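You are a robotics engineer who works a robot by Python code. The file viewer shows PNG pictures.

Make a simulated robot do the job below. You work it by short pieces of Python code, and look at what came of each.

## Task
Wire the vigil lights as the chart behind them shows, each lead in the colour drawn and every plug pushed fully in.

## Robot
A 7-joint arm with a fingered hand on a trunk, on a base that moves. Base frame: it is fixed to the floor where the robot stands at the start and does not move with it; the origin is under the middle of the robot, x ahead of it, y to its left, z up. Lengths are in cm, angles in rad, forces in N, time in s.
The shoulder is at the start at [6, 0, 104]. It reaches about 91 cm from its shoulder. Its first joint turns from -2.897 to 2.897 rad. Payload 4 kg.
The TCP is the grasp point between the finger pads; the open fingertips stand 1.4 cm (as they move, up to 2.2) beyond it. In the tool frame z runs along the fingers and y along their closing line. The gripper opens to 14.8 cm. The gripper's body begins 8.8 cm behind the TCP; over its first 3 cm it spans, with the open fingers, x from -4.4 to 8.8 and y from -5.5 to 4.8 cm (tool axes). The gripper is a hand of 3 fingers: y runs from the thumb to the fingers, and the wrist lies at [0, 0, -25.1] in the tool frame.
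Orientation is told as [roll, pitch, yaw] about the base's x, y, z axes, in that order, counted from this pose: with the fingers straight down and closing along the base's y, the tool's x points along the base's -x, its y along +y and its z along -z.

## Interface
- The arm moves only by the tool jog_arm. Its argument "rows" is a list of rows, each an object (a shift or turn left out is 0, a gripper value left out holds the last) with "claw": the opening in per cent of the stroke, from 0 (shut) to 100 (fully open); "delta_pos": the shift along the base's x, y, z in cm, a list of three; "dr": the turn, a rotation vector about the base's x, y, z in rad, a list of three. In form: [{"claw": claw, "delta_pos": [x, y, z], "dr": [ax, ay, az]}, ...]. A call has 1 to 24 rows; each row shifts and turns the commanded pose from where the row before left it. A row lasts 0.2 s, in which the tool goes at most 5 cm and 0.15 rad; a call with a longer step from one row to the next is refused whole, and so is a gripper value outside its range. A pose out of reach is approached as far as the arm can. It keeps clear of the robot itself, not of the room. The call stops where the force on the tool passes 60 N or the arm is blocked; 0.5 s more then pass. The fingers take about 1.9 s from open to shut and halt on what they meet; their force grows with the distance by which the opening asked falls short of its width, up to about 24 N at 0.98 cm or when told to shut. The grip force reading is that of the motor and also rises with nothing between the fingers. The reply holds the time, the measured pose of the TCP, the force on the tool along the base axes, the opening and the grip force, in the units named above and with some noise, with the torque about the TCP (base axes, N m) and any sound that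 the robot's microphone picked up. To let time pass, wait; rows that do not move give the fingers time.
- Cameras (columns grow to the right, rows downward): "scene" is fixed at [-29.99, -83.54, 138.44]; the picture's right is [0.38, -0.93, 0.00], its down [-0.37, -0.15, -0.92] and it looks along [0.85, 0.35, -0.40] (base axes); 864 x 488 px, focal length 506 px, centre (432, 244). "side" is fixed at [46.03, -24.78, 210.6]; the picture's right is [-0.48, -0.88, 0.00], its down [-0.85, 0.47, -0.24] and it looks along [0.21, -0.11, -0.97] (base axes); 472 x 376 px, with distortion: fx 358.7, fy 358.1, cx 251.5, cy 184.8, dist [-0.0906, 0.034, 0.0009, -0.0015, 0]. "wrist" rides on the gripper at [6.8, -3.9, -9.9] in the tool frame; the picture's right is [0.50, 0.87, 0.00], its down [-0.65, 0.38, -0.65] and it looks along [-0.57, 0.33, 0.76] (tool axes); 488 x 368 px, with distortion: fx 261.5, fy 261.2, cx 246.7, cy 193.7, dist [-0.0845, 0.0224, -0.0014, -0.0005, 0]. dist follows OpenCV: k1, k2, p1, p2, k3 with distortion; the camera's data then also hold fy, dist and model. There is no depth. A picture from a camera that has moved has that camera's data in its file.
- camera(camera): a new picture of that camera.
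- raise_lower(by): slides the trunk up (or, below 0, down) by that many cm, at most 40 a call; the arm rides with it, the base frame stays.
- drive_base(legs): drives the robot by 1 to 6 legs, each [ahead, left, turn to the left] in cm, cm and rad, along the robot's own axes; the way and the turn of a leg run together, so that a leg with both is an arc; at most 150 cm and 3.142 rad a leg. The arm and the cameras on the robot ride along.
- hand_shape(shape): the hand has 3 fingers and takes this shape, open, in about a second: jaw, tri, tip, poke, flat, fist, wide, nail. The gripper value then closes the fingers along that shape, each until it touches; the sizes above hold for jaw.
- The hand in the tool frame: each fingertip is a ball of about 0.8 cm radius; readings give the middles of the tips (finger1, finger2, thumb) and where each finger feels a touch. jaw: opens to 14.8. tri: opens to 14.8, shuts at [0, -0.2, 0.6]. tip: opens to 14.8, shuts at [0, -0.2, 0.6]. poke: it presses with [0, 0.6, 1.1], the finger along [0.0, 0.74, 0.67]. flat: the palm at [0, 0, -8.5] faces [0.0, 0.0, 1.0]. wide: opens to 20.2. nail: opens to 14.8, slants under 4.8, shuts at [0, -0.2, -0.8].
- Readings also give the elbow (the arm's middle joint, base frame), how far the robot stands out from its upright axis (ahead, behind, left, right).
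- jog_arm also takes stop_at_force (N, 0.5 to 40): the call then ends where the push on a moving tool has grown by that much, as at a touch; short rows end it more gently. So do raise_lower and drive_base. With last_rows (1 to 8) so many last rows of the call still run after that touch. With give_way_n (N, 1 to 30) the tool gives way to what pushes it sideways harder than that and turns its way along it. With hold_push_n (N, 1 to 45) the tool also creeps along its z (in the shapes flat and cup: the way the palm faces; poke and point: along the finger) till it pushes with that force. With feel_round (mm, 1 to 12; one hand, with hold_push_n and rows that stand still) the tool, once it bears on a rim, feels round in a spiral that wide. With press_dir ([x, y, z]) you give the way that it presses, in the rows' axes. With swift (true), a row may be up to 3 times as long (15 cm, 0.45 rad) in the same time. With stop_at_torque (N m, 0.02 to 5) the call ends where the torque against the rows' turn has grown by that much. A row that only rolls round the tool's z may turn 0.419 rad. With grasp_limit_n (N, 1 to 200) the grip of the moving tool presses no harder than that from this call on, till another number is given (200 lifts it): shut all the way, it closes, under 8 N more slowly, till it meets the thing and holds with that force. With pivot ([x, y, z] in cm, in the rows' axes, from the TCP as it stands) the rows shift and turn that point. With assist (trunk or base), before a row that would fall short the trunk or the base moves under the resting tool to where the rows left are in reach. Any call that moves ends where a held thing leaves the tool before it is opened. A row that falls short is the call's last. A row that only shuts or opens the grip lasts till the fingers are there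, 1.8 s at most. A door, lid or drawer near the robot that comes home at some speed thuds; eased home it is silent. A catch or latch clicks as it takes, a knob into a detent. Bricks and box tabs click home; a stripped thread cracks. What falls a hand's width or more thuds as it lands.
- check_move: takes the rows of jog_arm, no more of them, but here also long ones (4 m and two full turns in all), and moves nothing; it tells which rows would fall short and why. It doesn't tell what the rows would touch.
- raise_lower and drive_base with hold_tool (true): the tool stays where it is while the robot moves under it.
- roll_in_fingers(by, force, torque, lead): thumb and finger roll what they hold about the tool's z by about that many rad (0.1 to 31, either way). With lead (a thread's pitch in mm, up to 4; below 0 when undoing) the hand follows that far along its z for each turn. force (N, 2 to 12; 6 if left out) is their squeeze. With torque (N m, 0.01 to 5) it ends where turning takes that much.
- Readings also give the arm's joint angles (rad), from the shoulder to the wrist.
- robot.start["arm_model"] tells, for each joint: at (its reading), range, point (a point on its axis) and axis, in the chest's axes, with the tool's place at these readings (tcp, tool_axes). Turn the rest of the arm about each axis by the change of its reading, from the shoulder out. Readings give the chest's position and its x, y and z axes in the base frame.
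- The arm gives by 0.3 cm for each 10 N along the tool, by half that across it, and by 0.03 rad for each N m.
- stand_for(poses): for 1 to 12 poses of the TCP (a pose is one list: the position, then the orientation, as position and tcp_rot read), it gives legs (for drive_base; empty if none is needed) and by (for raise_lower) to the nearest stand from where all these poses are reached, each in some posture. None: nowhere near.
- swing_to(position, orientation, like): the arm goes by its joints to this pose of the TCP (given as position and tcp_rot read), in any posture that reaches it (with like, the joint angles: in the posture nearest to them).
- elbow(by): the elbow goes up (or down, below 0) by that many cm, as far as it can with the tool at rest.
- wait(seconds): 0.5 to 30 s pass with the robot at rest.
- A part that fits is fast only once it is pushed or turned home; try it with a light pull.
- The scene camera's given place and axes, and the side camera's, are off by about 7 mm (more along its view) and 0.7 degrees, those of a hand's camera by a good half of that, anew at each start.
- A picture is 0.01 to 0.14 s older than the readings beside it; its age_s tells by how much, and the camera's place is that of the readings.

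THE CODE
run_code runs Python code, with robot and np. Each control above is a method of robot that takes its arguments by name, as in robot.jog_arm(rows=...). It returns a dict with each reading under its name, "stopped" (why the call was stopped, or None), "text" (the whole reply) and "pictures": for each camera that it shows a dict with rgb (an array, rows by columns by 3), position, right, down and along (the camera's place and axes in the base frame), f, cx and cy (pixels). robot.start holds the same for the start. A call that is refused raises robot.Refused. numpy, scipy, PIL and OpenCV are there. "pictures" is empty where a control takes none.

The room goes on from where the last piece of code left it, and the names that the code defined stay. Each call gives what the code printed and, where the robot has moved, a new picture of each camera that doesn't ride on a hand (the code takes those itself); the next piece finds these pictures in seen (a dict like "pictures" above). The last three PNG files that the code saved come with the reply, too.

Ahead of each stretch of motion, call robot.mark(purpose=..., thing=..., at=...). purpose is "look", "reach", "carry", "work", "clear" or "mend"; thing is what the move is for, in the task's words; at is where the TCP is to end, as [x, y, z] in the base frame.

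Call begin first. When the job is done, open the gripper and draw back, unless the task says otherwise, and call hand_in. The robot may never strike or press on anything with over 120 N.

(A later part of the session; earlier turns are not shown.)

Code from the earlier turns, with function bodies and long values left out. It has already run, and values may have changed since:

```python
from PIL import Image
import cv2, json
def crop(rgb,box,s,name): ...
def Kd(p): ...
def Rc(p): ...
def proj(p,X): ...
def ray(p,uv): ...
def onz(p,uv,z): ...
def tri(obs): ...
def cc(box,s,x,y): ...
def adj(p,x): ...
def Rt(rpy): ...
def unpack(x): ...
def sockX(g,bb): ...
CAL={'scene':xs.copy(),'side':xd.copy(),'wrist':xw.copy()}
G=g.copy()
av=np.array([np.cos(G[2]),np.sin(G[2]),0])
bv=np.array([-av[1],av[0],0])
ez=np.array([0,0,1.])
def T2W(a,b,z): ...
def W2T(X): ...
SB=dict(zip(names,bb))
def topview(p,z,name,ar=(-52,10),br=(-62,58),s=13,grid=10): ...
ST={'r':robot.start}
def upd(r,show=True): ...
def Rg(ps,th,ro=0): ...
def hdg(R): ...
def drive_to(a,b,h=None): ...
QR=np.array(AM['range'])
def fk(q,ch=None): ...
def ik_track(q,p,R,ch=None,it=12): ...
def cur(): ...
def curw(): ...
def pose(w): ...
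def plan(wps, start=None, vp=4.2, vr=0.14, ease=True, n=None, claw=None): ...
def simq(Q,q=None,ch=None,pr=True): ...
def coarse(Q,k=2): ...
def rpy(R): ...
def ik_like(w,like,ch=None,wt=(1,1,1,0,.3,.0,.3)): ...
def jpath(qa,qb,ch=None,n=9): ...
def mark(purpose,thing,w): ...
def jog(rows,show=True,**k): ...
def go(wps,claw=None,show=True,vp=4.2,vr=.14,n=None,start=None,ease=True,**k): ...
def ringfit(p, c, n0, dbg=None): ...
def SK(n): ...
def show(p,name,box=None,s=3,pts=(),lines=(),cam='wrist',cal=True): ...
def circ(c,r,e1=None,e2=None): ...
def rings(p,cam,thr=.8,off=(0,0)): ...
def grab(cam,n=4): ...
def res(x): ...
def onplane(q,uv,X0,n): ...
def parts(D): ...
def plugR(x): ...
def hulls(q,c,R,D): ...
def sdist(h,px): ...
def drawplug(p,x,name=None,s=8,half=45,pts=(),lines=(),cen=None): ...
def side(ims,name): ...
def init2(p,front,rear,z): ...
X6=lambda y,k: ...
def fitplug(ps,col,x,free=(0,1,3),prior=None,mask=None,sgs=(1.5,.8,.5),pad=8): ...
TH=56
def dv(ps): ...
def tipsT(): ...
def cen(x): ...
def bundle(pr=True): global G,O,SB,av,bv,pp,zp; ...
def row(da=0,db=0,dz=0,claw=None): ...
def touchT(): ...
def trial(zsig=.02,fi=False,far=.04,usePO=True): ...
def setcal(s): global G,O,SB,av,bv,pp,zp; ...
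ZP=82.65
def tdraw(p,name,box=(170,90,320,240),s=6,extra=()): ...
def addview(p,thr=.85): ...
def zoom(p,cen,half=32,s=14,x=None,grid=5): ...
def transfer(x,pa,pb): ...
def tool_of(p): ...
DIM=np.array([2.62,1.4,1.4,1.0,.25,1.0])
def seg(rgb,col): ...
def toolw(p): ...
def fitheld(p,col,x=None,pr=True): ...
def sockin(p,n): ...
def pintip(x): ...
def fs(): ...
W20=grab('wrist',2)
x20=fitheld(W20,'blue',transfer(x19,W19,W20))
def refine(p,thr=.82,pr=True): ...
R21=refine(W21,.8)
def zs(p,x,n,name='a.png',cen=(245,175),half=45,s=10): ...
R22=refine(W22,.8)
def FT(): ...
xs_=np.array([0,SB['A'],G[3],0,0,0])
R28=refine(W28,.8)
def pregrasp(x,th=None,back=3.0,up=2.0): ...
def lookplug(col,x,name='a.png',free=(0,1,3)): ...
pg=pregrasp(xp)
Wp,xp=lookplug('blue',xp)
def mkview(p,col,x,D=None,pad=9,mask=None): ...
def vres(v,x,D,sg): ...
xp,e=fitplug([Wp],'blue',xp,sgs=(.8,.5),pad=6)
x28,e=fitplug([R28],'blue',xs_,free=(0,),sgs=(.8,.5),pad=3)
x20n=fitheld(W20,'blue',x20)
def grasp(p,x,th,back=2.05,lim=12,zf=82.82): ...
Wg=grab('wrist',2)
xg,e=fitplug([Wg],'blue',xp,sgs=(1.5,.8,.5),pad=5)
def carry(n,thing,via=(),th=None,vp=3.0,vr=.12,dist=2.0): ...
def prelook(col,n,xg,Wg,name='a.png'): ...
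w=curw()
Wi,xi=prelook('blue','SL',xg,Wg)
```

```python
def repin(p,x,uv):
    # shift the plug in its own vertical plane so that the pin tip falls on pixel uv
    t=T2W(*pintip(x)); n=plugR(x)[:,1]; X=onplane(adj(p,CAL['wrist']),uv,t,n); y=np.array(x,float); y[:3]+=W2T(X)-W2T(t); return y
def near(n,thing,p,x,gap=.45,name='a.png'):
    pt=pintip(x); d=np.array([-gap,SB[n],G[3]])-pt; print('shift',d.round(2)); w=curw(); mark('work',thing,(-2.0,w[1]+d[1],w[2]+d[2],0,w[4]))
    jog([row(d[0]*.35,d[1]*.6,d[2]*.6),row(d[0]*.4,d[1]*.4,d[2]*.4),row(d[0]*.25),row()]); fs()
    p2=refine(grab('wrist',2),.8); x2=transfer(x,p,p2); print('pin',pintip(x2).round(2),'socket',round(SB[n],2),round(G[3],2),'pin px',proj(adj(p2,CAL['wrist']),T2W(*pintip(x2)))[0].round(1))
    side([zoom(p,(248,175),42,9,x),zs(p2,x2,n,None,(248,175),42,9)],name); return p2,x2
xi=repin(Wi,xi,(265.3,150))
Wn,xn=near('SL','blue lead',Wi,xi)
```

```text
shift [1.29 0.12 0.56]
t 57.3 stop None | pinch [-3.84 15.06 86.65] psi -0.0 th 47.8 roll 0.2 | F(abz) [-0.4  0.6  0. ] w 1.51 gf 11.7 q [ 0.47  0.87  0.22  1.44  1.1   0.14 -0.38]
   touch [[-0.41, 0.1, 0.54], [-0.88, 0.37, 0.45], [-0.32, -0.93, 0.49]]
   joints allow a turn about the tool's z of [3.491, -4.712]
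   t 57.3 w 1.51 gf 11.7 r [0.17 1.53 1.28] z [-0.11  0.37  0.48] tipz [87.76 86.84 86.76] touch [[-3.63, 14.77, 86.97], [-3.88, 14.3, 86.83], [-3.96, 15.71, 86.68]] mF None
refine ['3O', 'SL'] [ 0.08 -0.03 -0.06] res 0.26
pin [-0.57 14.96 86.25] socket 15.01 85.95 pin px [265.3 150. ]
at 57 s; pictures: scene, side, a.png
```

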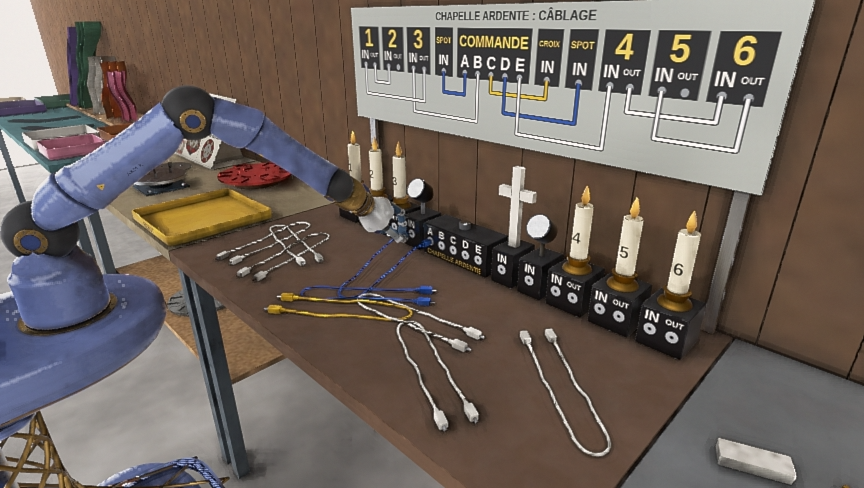

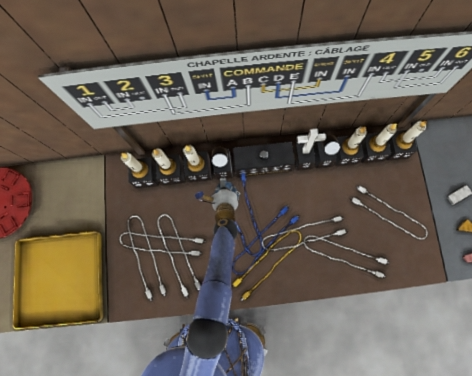

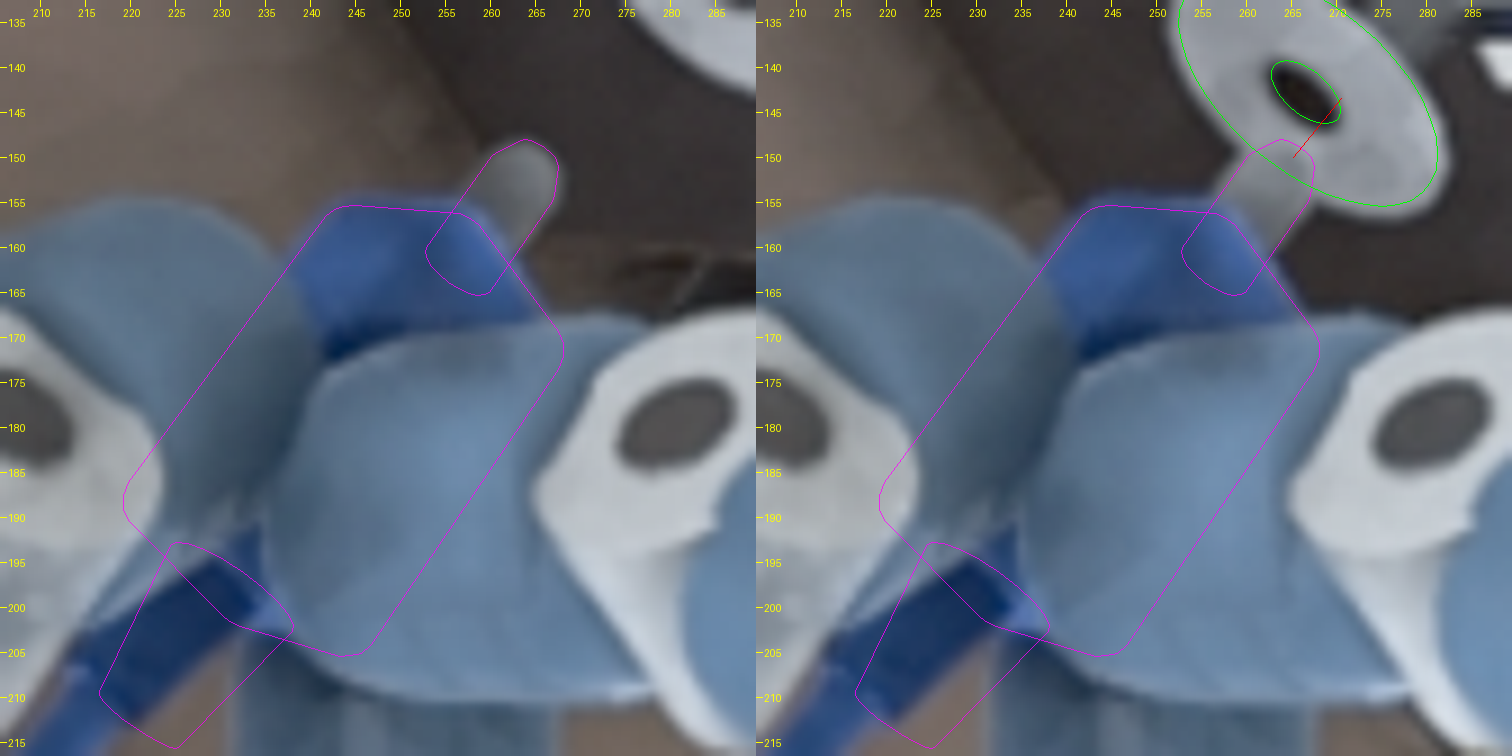

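```python
def enter(n,p,x,depth=.5,name='a.png'):
    pt=pintip(x); d=np.array([0,SB[n],G[3]])-pt; print('shift',d.round(2)); a1=max(0,d[0]-.2); tot=d[0]+depth-a1; k=int(np.ceil(tot/.14))
    r=jog([row(a1*.4,d[1]*.7,d[2]*.7),row(a1*.6,d[1]*.3,d[2]*.3)]+[row(tot/k) for i in range(k)]+[row(),row(),row()],stop_at_force=10); fs(); print('F',FT())
    p2=refine(grab('wrist',2),.8); x2=transfer(x,p,p2); print('pin',pintip(x2).round(2))
    side([zs(p,x,n,None,(248,175),42,9),zs(p2,x2,n,None,(248,175),42,9)],name); return p2,x2
We,xe=enter('SL',Wn,xn)
```

```text
shift [ 0.57  0.05 -0.31]
t 59.8 stop None | pinch [-2.87 15.05 86.48] psi 0.0 th 47.7 roll 0.3 | F(abz) [-6.2  0.9  1.7] w 1.49 gf 12.4 q [ 0.42  0.89  0.15  1.38  1.09  0.17 -0.33]
   mean force [-5.69, 3.31, 1.13]
   touch [[-0.31, -0.17, 0.63], [-1.0, 0.18, 0.37], [-0.31, -0.98, 0.57]]
   joints allow a turn about the tool's z of [3.491, -4.712]
   t 59.8 w 1.49 gf 12.4 r [0.01 1.49 1.37] z [-0.22  0.34  0.45] tipz [87.54 86.55 86.59] touch [[-2.63, 15.04, 86.7], [-3.11, 14.39, 86.56], [-2.95, 15.74, 86.45]] mF [-5.69, 3.31, 1.13]
F [-6.5  0.8  1.1]
refine ['3O'] [0.05 0.07 0.03] res 0.08
pin [ 0.43 15.08 86.04]
at 60 s; pictures: scene, side, a.png
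```

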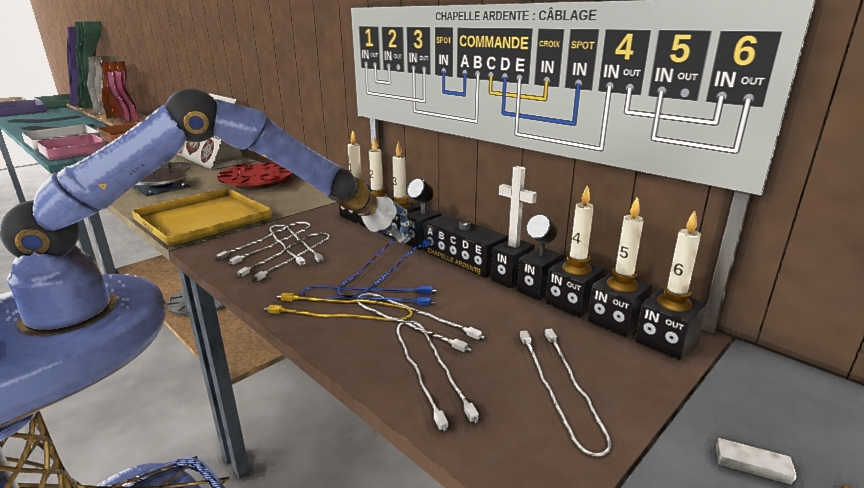

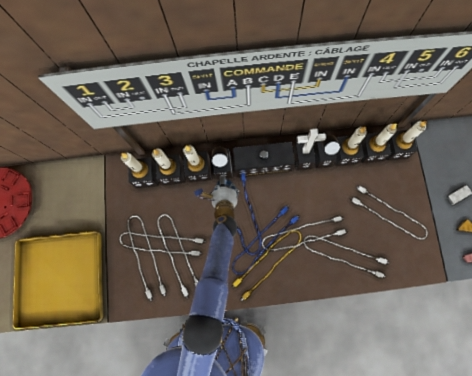

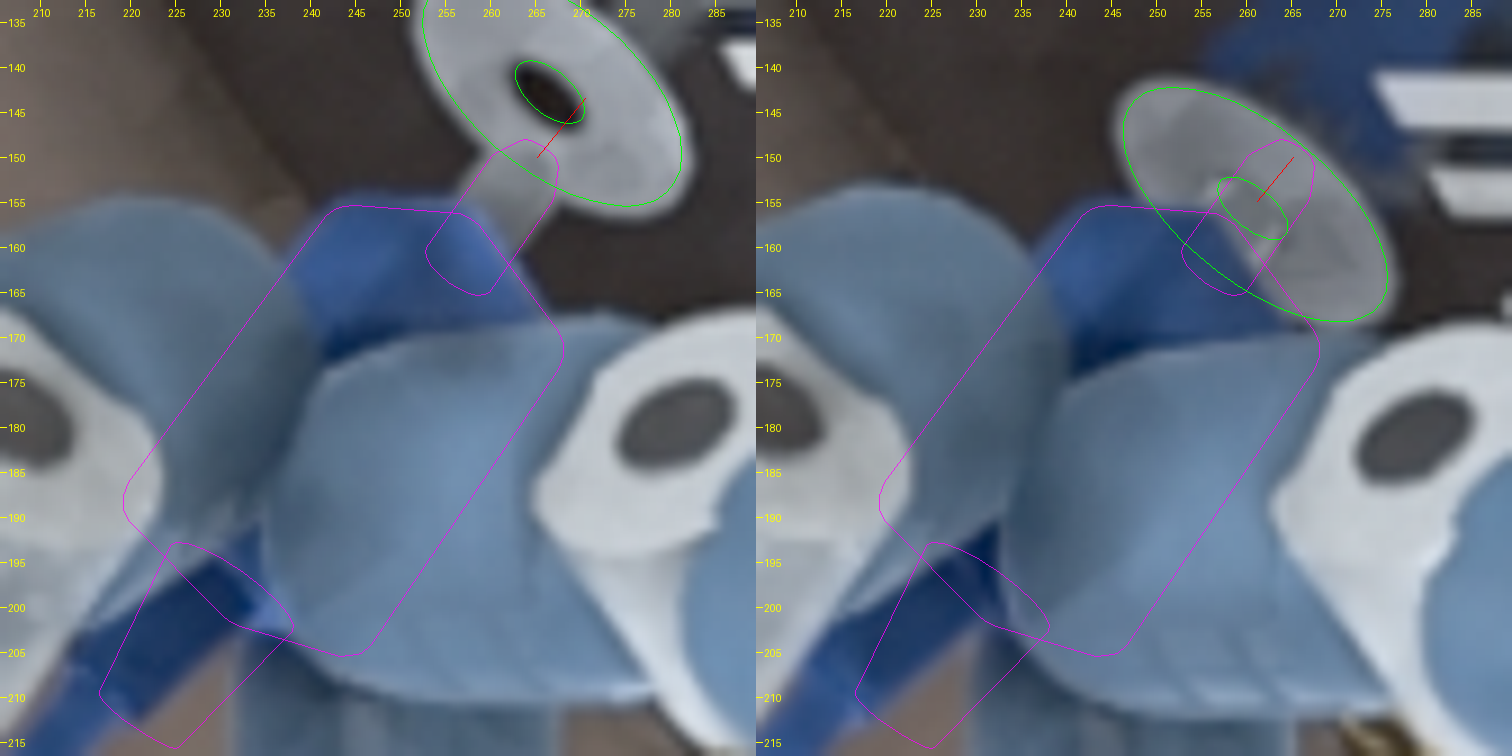

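```python
def press(n,p,x,dist=1.05,db=0,dz=0,name='a.png',stop=14,**k):
    m=int(np.ceil(dist/.13)); r=jog([row(dist/m,db/m,dz/m) for i in range(m)]+[row(),row(),row()],stop_at_force=stop,**k); fs(); print('F',FT(),'heard',r.get('heard'))
    p2=refine(grab('wrist',2),.8); x2=transfer(x,p,p2); print('pin',pintip(x2).round(2))
    side([zs(p,x,n,None,(248,175),42,9),zs(p2,np.array([-.1,SB[n],G[3],0,0,0]),n,None,(248,175),42,9)],name); return p2,x2
Ws,xs2=press('SL',We,xe,1.0,dz=-.1)
```

```text
t 62.2 stop None | pinch [-2.2  14.91 86.63] psi -0.1 th 47.6 roll 0.2 | F(abz) [-11.4  -0.    3.1] w 1.6 gf 12.0 q [ 0.38  0.91  0.1   1.34  1.07  0.2  -0.28]
   mean force [-10.06, 4.08, 3.18]
   touch [[-0.22, -0.37, 0.57], [-1.1, 0.14, 0.4], [-0.37, -0.96, 0.51]]
   joints allow a turn about the tool's z of [3.491, -4.538]
   heard snap
   t 62.2 w 1.6 gf 12.0 r [0.01 1.49 1.37] z [-0.22  0.34  0.45] tipz [87.69 86.71 86.73] touch [[-2.02, 15.12, 86.88], [-2.48, 14.24, 86.62], [-2.35, 15.55, 86.61]] mF [-10.06, 4.08, 3.18]
F [-10.9  -0.1   3.2] heard snap
refine ['3O', 'B'] [-0.02  0.02  0.05] res 0.11
pin [ 1.12 15.04 86.01]
at 62 s; pictures: scene, side, a.png
```

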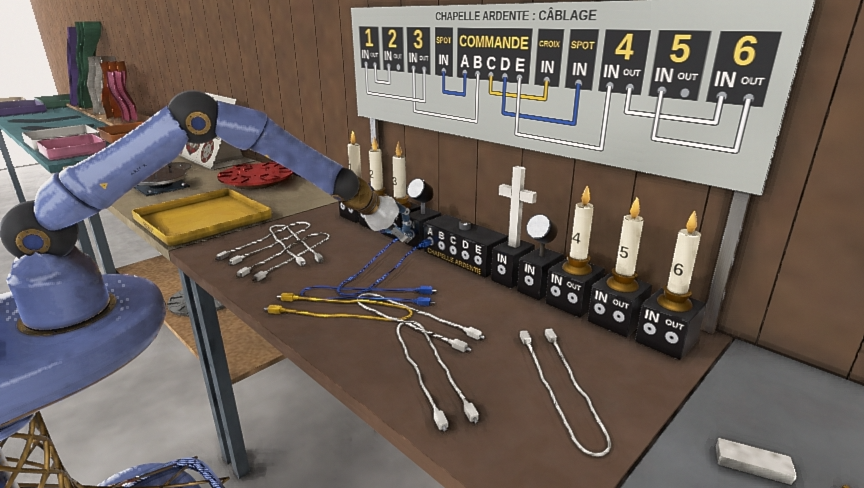

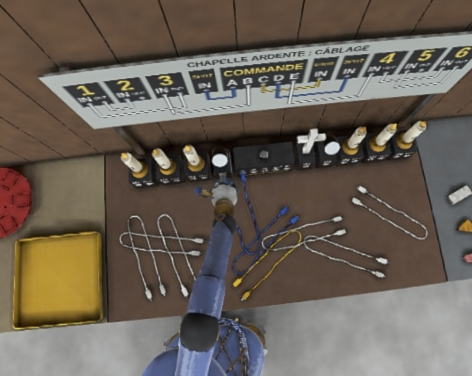

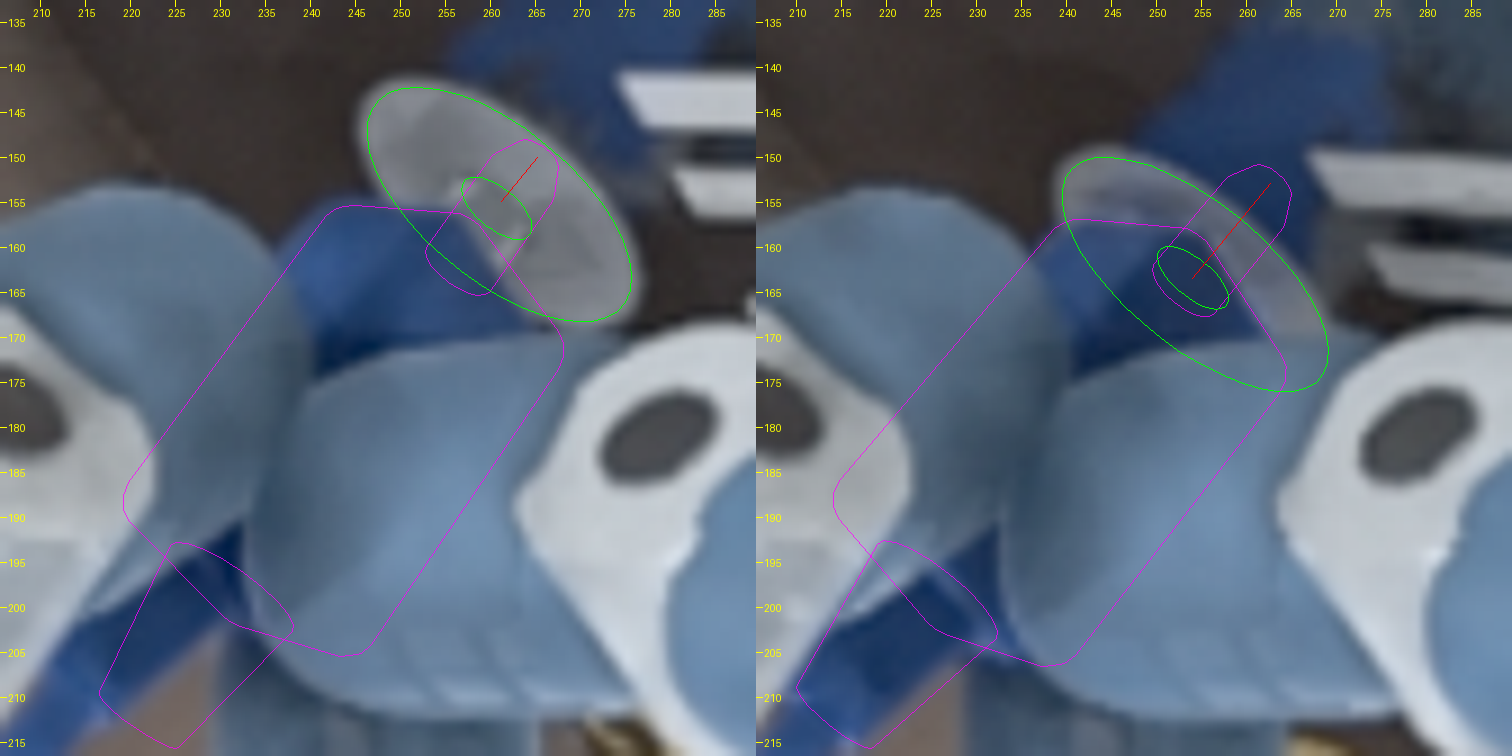

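```python
r=jog([row(.13,0,-.03) for i in range(3)]+[row(),row(),row()],stop_at_force=9); fs(); print('F',FT(),r.get('heard'))
Wt=refine(grab('wrist',3),.8); xs_=np.array([-.1,SB['SL'],G[3],0,0,0])
ST['held']=True
for p in (Ws,Wt): print(fitplug([p],'blue',xs_,free=(0,),sgs=(.8,.5),pad=3))
ST['held']=False
side([zs(Ws,xs_,'SL',None,(248,175),42,9),zs(Wt,xs_,'SL',None,(248,175),42,9)],'a.png')
```

```text
t 63.6 stop None | pinch [-1.71 14.96 86.56] psi -0.2 th 47.7 roll 0.1 | F(abz) [-11.5   0.2   3. ] w 1.53 gf 11.7 q [ 0.35  0.92  0.07  1.32  1.06  0.21 -0.25]
   mean force [-10.5, 4.38, 3.4]
   touch [[-0.21, -0.44, 0.6], [-1.08, 0.26, 0.51], [-0.3, -0.87, 0.52]]
   joints allow a turn about the tool's z of [3.316, -4.538]
   t 63.6 w 1.53 gf 11.7 r [0.01 1.49 1.37] z [-0.22  0.52  0.45] tipz [87.62 86.54 86.66] touch [[-1.52, 15.23, 86.77], [-1.86, 14.2, 86.53], [-1.78, 15.56, 86.61]] mF [-10.5, 4.38, 3.4]
F [-11.4  -0.    3.4] None
refine ['3O', 'B'] [0.01 0.01 0.07] res 0.10
(array([ 0.66 , 15.008, 85.947,  0.   ,  0.   ,  0.   ]), np.float64(0.24641103160523972))
(array([ 0.009, 15.008, 85.947,  0.   ,  0.   ,  0.   ]), np.float64(0.4918750195356221))
at 64 s; pictures: scene, side, a.png
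```

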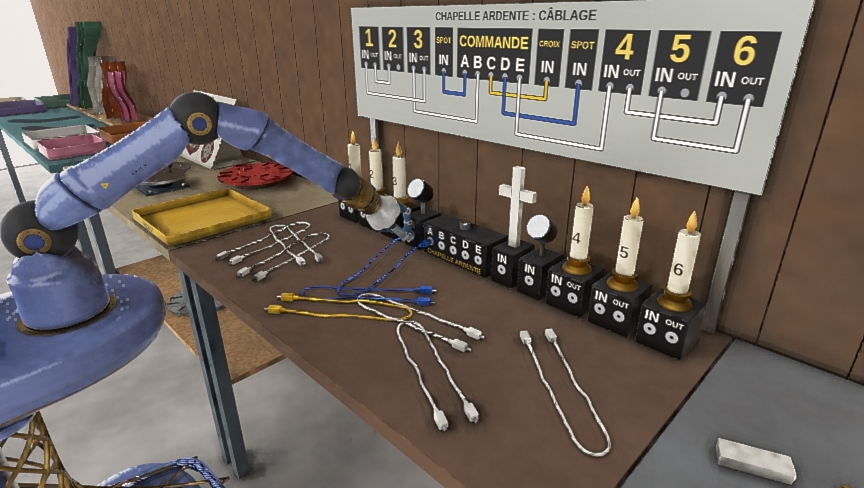

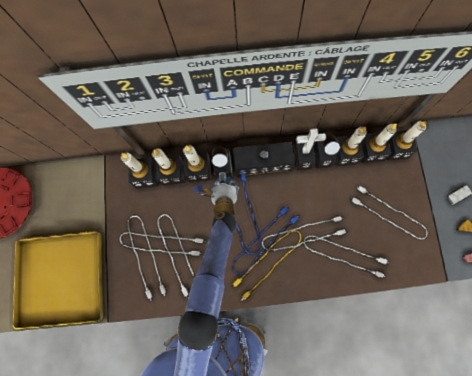

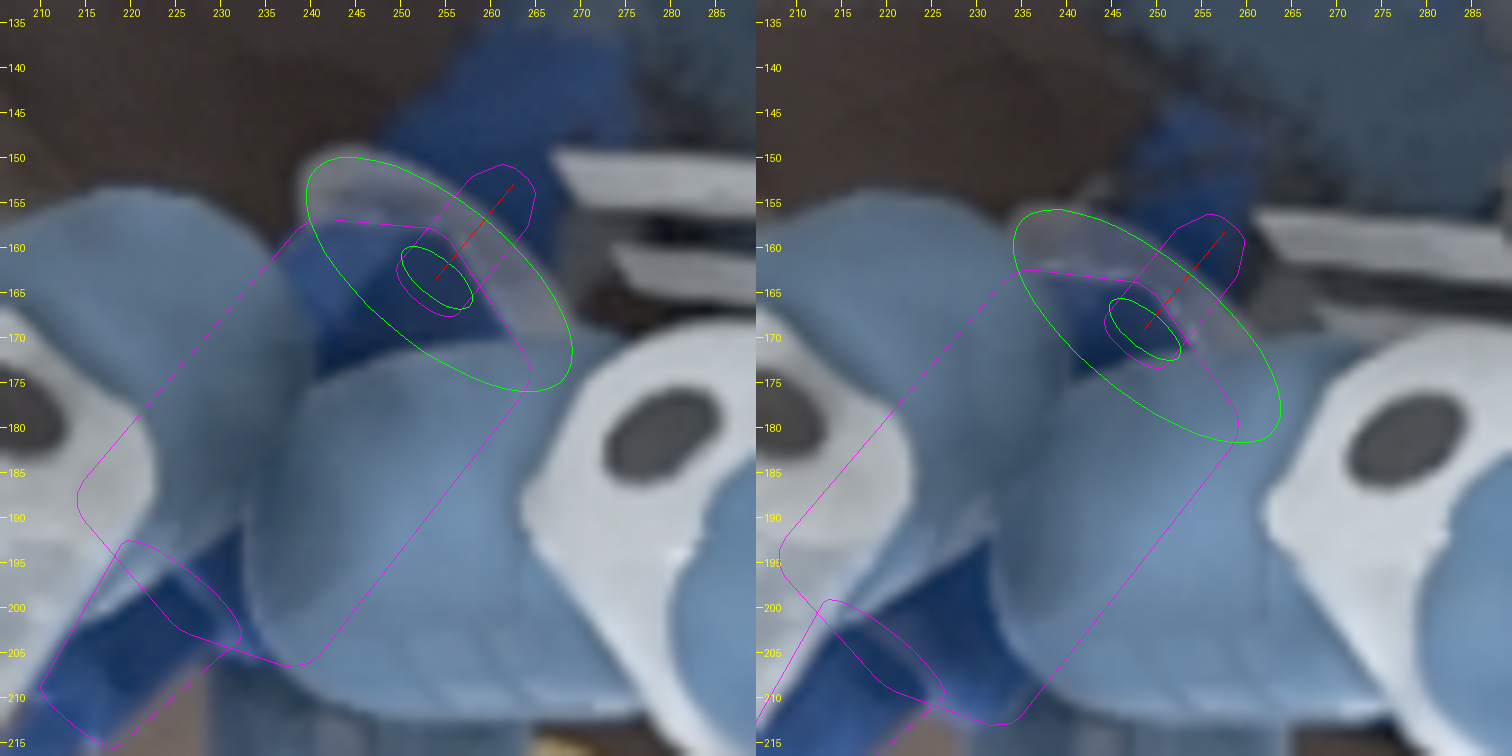

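```python
def pull(n,extra=.2):
    f=-FT()[0]; d=max(f,0)*.045+extra; m=int(np.ceil(d/.2))
    r=jog([row(-d/m) for i in range(m)]+[row(),row(),row()]); print('pull F',FT(),r.get('heard')); return FT()[0]
pull('SL')
def overview(name='b.png',ar=(-50,4),br=(-62,58),s=13):
    global Dn; Dn=grab('side',6); return topview(adj(Dn,CAL['side']),ZP,name,ar=ar,br=br,s=s)
overview(br=(-20,58),s=18)
```

```text
t 65.1 stop None | pinch [-1.82 15.13 86.24] psi -0.2 th 47.9 roll 0.1 | F(abz) [2.7 0.4 2.3] w 1.61 gf 12.2 q [ 0.39  0.92  0.12  1.34  1.08  0.18 -0.29]
   mean force [2.03, -0.82, 2.27]
   touch [[-0.28, -0.06, 0.59], [-1.04, 0.44, 0.47], [-0.28, -0.79, 0.5]]
   joints allow a turn about the tool's z of [3.491, -4.712]
pull F [2.2 0.  2.3] None
at 65 s; pictures: scene, side, b.png
```

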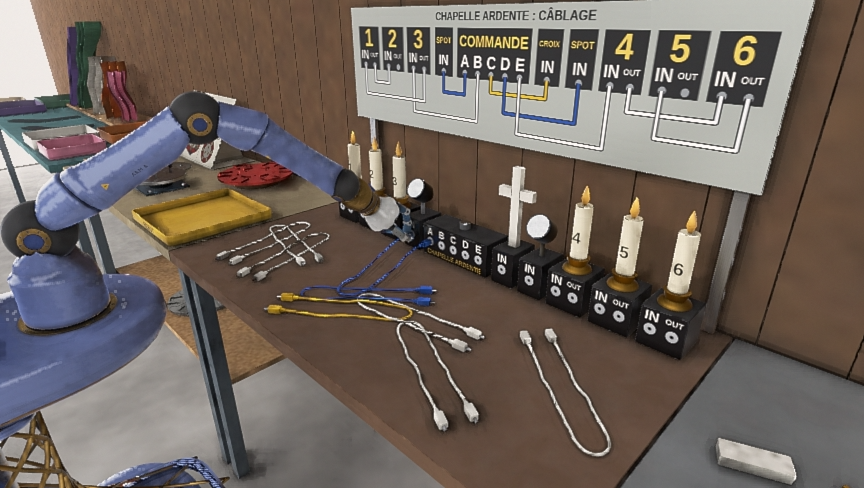

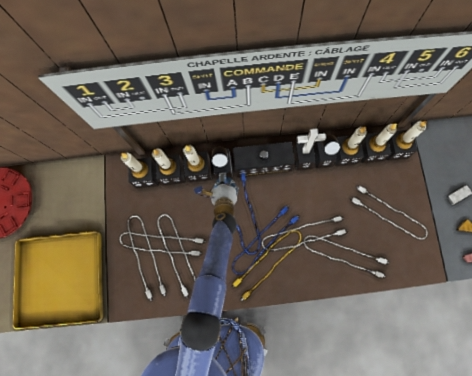

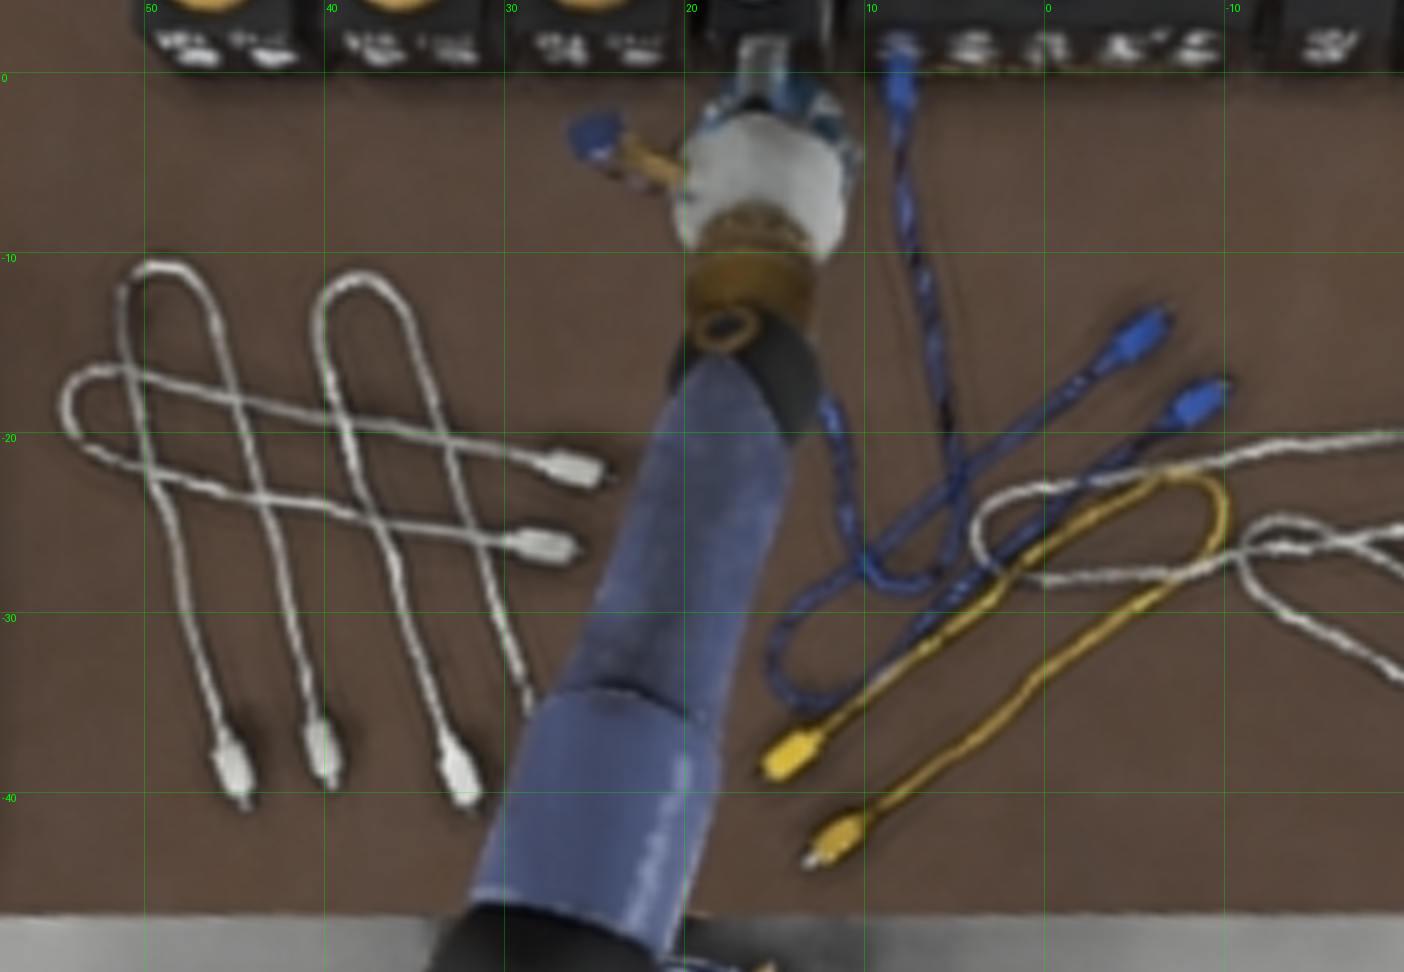

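```python
def test(wps,start=None,pr=True):
    rows,Q=plan(wps,start=start); q=simq(Q,pr=pr); k=int(np.ceil(len(Q)/22)); print(len(rows),'rows;',robot.check_move(rows=coarse(Q,k))['text'].split('fingertips')[0]); return Q
xp=np.array([-22.46,24.78,ZP,-104.5,0,0]); pg=pregrasp(xp,54); gp=xp[:2]-2*dv(xp[3]); print(pg)
ST['psi']=0
Q=test([(-5.5,15.3,88,0,50),(-15,22,89.5,-45,54),pg,(*gp,82.9,-104.5,54),(gp[0]+.5,gp[1],86,-100,54),(-13,25,87.5,-40,54),(-5,26,86.3,0,54),(-2,26,86.3,0,54)])
```

```text
(np.float64(-21.20809997972779), np.float64(29.62073820189054), 84.9, np.float64(-104.5), 54)
0 [-1.8 15.1 86.2 -0.2 47.9  0.1] [ 0.38  0.92  0.11  1.34  1.07  0.19 -0.29] 0.000 elb [-47.  22. 121.]
3 [-9.9 17.  88.9 -9.5 52.2  0. ] [ 0.99  0.95  1.01  1.82  0.88 -0.52 -0.44] 0.000 elb [-56.  10. 122.]
6 [-13.5  20.4  89.4 -33.1  53.8   0. ] [ 0.81  0.95  1.07  1.93  0.99 -1.08 -0.1 ] 0.000 elb [-52.  14. 122.]
9 [-16.3  23.6  89.3 -56.7  54.    0. ] [ 0.55  1.01  1.05  1.77  1.24 -1.5   0.11] 0.000 elb [-47.  20. 120.]
12 [-18.2  26.6  88.4 -80.4  54.    0. ] [ 0.31  1.14  1.01  1.44  1.44 -1.8   0.27] 0.000 elb [-43.  26. 116.]
15 [ -20.8   29.6   85.5 -104.    54.     0. ] [ 0.14  1.31  0.96  1.05  1.61 -2.01  0.43] 0.003 elb [-41.  31. 111.]
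18 [-20.4  26.6  86.6 -91.   54.    0. ] [ 0.27  1.2   0.98  1.35  1.53 -1.88  0.38] 0.000 elb [-42.  27. 114.]
21 [-17.2  25.7  87.3 -67.4  54.    0. ] [ 0.4   1.09  1.    1.63  1.33 -1.64  0.22] 0.000 elb [-45.  23. 118.]
24 [-13.6  25.   87.5 -43.8  54.    0. ] [ 0.57  1.01  1.01  1.82  1.1  -1.32  0.04] 0.000 elb [-47.  19. 120.]
27 [-10.5  25.4  87.1 -20.1  54.    0. ] [ 0.75  1.    1.01  1.89  0.85 -0.93 -0.14] 0.000 elb [-50.  15. 121.]
30 [-4.1 26.  86.3  0.  54.   0. ] [ 0.75  1.06  0.93  1.65  0.8  -0.46 -0.44] 0.000 elb [-50.  14. 118.]
31 [-2.  26.  86.3  0.  54.   0. ] [ 0.69  1.07  0.89  1.56  0.88 -0.42 -0.49] 0.000 elb [-49.  15. 118.]
31 rows; every row is in reach
at 65 s; pictures: scene, side
```

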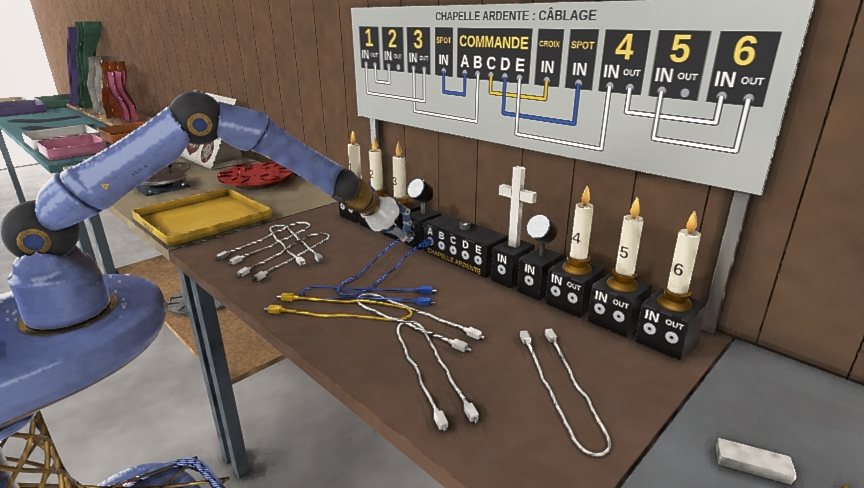

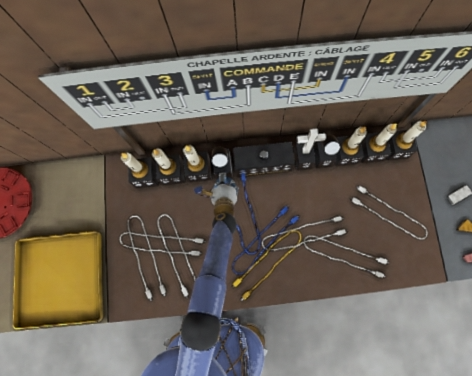

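```python
def chest(dz=0,da=0,db=0):
    r=ST['r']; return (np.array(r['chest position'])+dz*ez+da*av+db*bv,np.array(r['chest axes']).T)
def best(w,ch,sg=1):
    o=[]
    for q3 in (-1.2,-.8,-.4,0,.4,.8,1.2):
        p,R=pose(np.r_[w,[0]*(6-len(w))]); bst=None
        for q5,q6,q7 in [(0,1,-1),(1.3,1,-1),(-1.3,1,1),(1.3,-1,0),(-1.3,-1,2),(0,1.6,-2)]:
            like=np.array([0,1,q3,1.2,q5,q6,q7]); q,e=ik_like(np.r_[w,[0]*(6-len(w))],like,ch,wt=(0,0,3,0,0,0,0))
            m=np.min(np.minimum(q-QR[:,0],QR[:,1]-q))
            if e<.05 and (bst is None or m>bst[0]): bst=(m,q)
        if bst: print('  ',bst[1].round(2),'margin %.2f'%bst[0])
for dz in (0,11):
    print('dz',dz); print('w3a'); best((*gp,82.9,-104.5,54),chest(dz))
    print('w1a'); best((-38,45.3,82.9,192,50),chest(dz))
```

```text
dz 0
w3a
   [-0.76  1.45 -1.2   1.16  0.33  1.35  2.81] margin 0.19
   [-0.67  1.29 -0.89  1.16 -0.    1.32  3.  ] margin 0.00
   [-0.45  1.13 -0.4   1.16  2.67 -1.38  0.13] margin 0.19
   [-0.24  1.1   0.    1.16  2.35 -1.5   0.29] margin 0.51
   [-0.03  1.13  0.4   1.16  2.05 -1.66  0.41] margin 0.34
   [ 0.16  1.25  0.8   1.16 -1.41  1.87 -2.66] margin 0.14
   [ 0.24  1.36  1.03  1.16 -1.61  2.01 -2.65] margin 0.00
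w1a
   [-0.85  1.36 -1.14  1.26 -2.34 -2.01  0.52] margin 0.00
   [-0.72  1.19 -0.8   1.26  0.57  1.87 -2.44] margin 0.14
   [-0.52  1.06 -0.4   1.26  0.32  1.77 -2.23] margin 0.24
   [-0.3   1.02  0.    1.26  0.07  1.73 -2.02] margin 0.28
   [-0.07  1.06  0.4   1.26 -0.17  1.74 -1.81] margin 0.27
   [ 0.13  1.19  0.8   1.26 -0.44  1.81 -1.59] margin 0.20
   [ 0.27  1.4   1.2   1.26 -0.72  1.95 -1.36] margin 0.05
dz 11
w3a
   [-0.72  1.68 -1.2   1.01  0.48  1.33  2.9 ] margin 0.10
   [-0.49  1.41 -0.53  1.01  2.86 -1.29  0.14] margin 0.00
   [-0.43  1.38 -0.4   1.01  2.73 -1.31  0.2 ] margin 0.13
   [-0.24  1.34  0.    1.01  2.34 -1.43  0.37] margin 0.52
   [-0.04  1.38  0.4   1.01  1.98 -1.59  0.48] margin 0.41
   [ 0.12  1.5   0.8   1.01 -1.53  1.8  -2.61] margin 0.21
   [-0.67  1.59 -1.02  1.01  0.27  1.29  3.  ] margin 0.00
w1a
   [-0.83  1.64 -1.2   1.14  1.06  1.98 -2.61] margin 0.03
   [-0.7   1.44 -0.8   1.14  0.72  1.78 -2.44] margin 0.23
   [-0.51  1.31 -0.4   1.14  0.39  1.65 -2.25] margin 0.35
   [-0.3   1.27  0.    1.14  0.07  1.6  -2.03] margin 0.40
   [-0.08  1.31  0.4   1.14 -0.25  1.62 -1.81] margin 0.38
   [ 0.11  1.44  0.8   1.14 -0.59  1.72 -1.6 ] margin 0.29
   [ 0.24  1.64  1.2   1.14 -0.93  1.89 -1.41] margin 0.11
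at 65 s; pictures: none, as the robot has not moved
```

```python
def leave(thing,via,pg,thing2,vp=3.6,vr=.135):
    w=curw(); ST['psi']=w[3]; w1=w+[-2.2,0,1.1,0,0,0]
    mark('clear',thing,w1); r=jog([row(claw=16),row(-.6,0,.2),row(-1.6,0,.9)],False)
    if r['stopped']: return upd(r)
    mark('reach',thing2,pg); ST['psi']=0
    r=go(list(via)+[pg],claw=22,vp=vp,vr=vr); return r
def leave(thing,via,pg,thing2,vp=3.6,vr=.135):
    w=curw(); ST['psi']=w[3]; w1=w+[-2.2,0,1.1,0,0,0]
    mark('clear',thing,w1); r=jog([row(claw=16)],False)
    mark('reach',thing2,pg)
    rows,Q=plan(list(via)+[pg],start=w1,claw=22,vp=vp,vr=vr); rows=[row(-.6,0,.2),row(-1.6,0,.9)]+rows+[row()]
    while len(rows)>24:
        r=jog(rows[:20],False); rows=rows[20:]
        if r['stopped']: return upd(r)
    r=jog(rows); ST['psi']=pg[3]; return r
r=leave('blue lead',[(-8,16,89,-8,51),(-15,22,89.3,-48,54)],pg,'white lead')
Wp,xp=lookplug('white',xp)
```

```text
t 70.4 stop None | pinch [-21.32  29.58  84.94] psi -104.5 th 54.0 roll -0.1 | F(abz) [-0.5  0.8 -0.3] w 3.24 gf 0.0 q [ 0.04  1.2   0.68  1.08  1.86 -1.86  0.43]
   joints allow a turn about the tool's z of [2.618, -3.316]
plug [ -22.9    24.27   82.65 -103.8     0.      0.  ] rms 0.40 tool(cam) [ -21.32   29.67   84.93 -104.5    53.98   -0.06] read [ -21.32   29.58   84.94 -104.52   53.95   -0.06]
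at 70 s; pictures: scene, side, a.png
```

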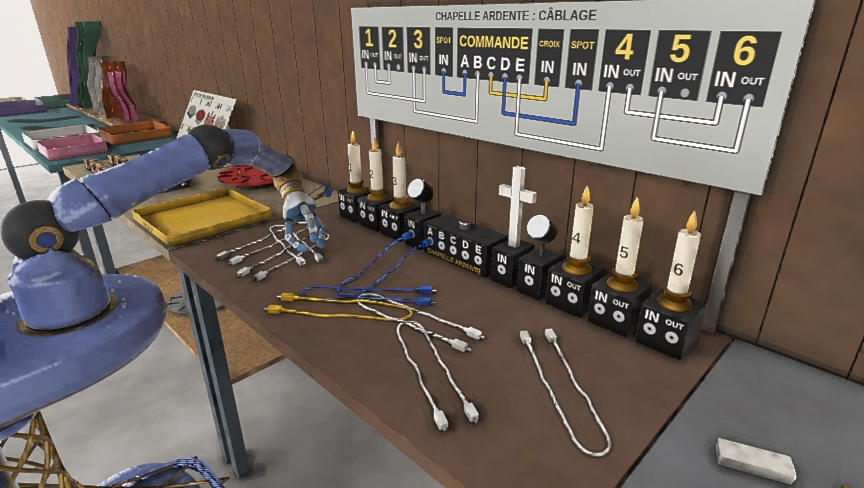

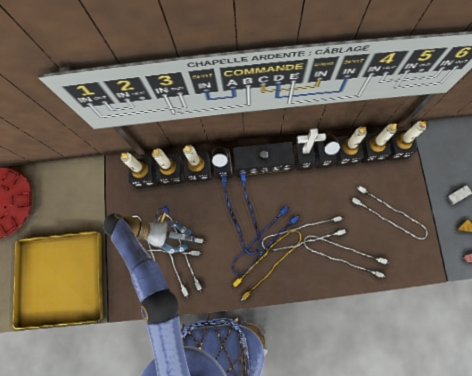

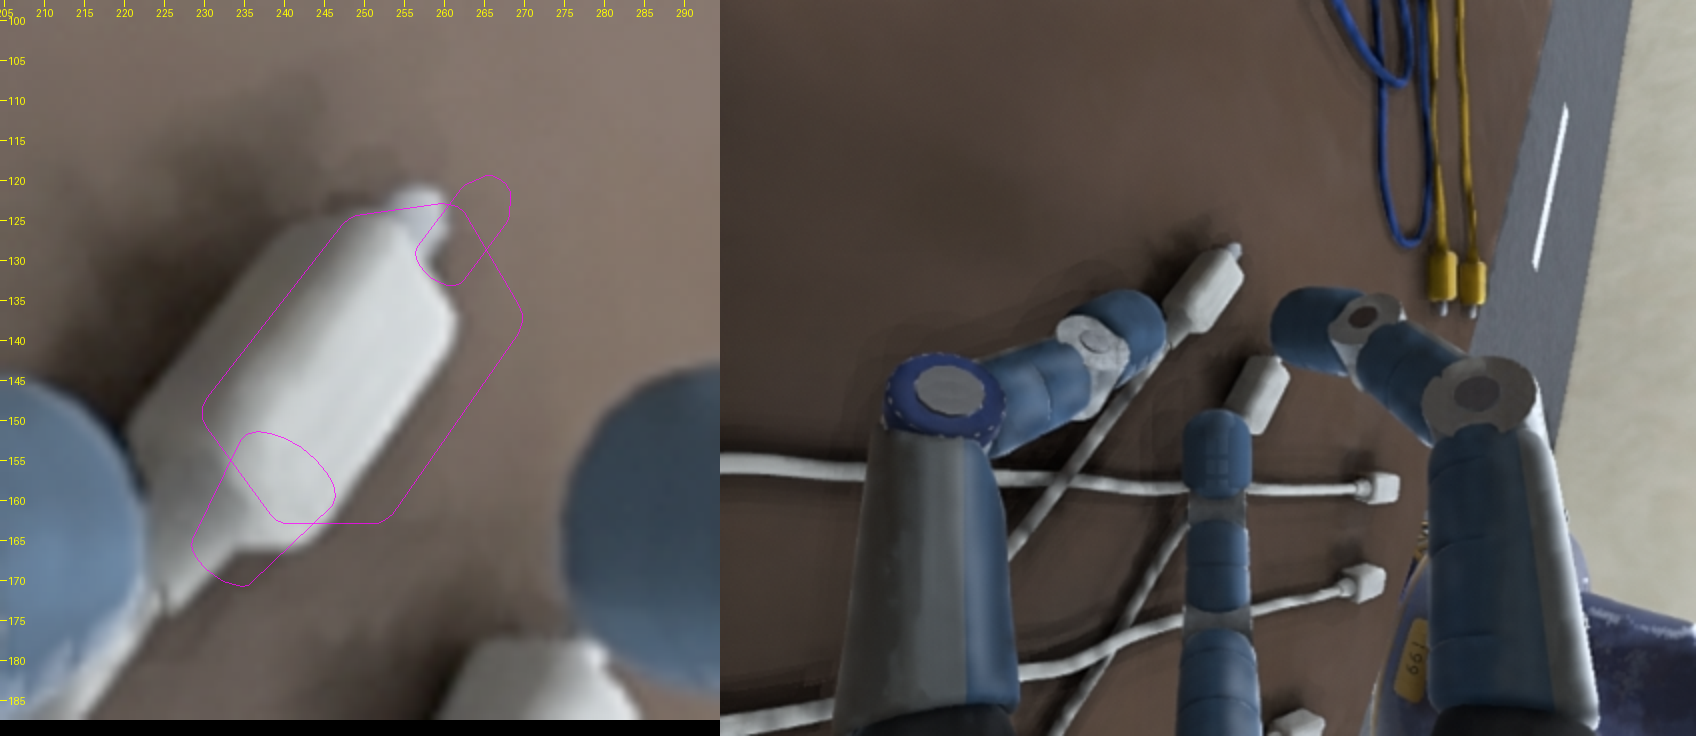

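```python
for u,v in [(238,133),(230,148),(245,145),(270,140),(225,125),(256,124),(228,165),(250,165),(215,135),(210,160)]: print((u,v),Wp['rgb'][v,u])
def _seg(rgb,col):
    f=cv2.GaussianBlur(rgb.astype('f4'),(0,0),.5); r,g_,b=f[...,0],f[...,1],f[...,2]; cl=lambda v:np.clip(v,0,1); lum=f.mean(2)
    fing=((b-r)>10)&(b>1.22*r)&(g_>.62*b)&(g_>r*1.12)
    wh=np.maximum(cl((g_/(r+.5)-.87)/.06)*cl((lum-25)/20),cl((lum-105)/40))*(~fing)
    body={'white':wh,'blue':cl(((b-r)/(b+r+15)-.05)/.3)*(~fing),'yellow':cl(((np.minimum(r,g_*1.15)-b)/(b+r+15)-.18)/.25)}[col]
    return body,np.maximum(wh,body),cv2.dilate(fing.astype('u1'),np.ones((3,3)))>0
def lookplug(col,x,name='a.png',free=(0,1,3),p=None):
    p=p or grab('wrist',3); x=np.array(x,float); x,e=fitplug([p],col,x,free=free,sgs=(3,1.5),pad=12); x,e=fitplug([p],col,x,free=free,sgs=(.8,.5),pad=5)
    print('plug',x.round(2),'rms %.2f'%e,'tool(cam)',toolw(p).round(2),'read',curw().round(2))
    c=proj(adj(p,CAL['wrist']),cen(x))[0].astype(int); side([zoom(p,tuple(c),45,8,x),show(p,None,s=2)],name); return p,x
Wp,xp=lookplug('white',[-22.46,24.78,ZP,-104.5,0,0],p=Wp)
Image.fromarray((seg(Wp['rgb'],'white')[0]*255).astype('u1')).resize((976,736)).save('b.png')
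```

```text
(238, 133) [52 48 42]
(230, 148) [56 52 48]
(245, 145) [180 187 189]
(270, 140) [85 71 62]
(225, 125) [46 38 32]
(256, 124) [143 149 159]
(228, 165) [86 89 89]
(250, 165) [58 49 43]
(215, 135) [41 34 28]
(210, 160) [ 55  76 101]
plug [ -22.35   24.85   82.65 -103.21    0.      0.  ] rms 0.13 tool(cam) [ -21.32   29.67   84.93 -104.5    53.98   -0.06] read [ -21.32   29.58   84.94 -104.52   53.95   -0.06]
at 70 s; pictures: a.png, b.png
```

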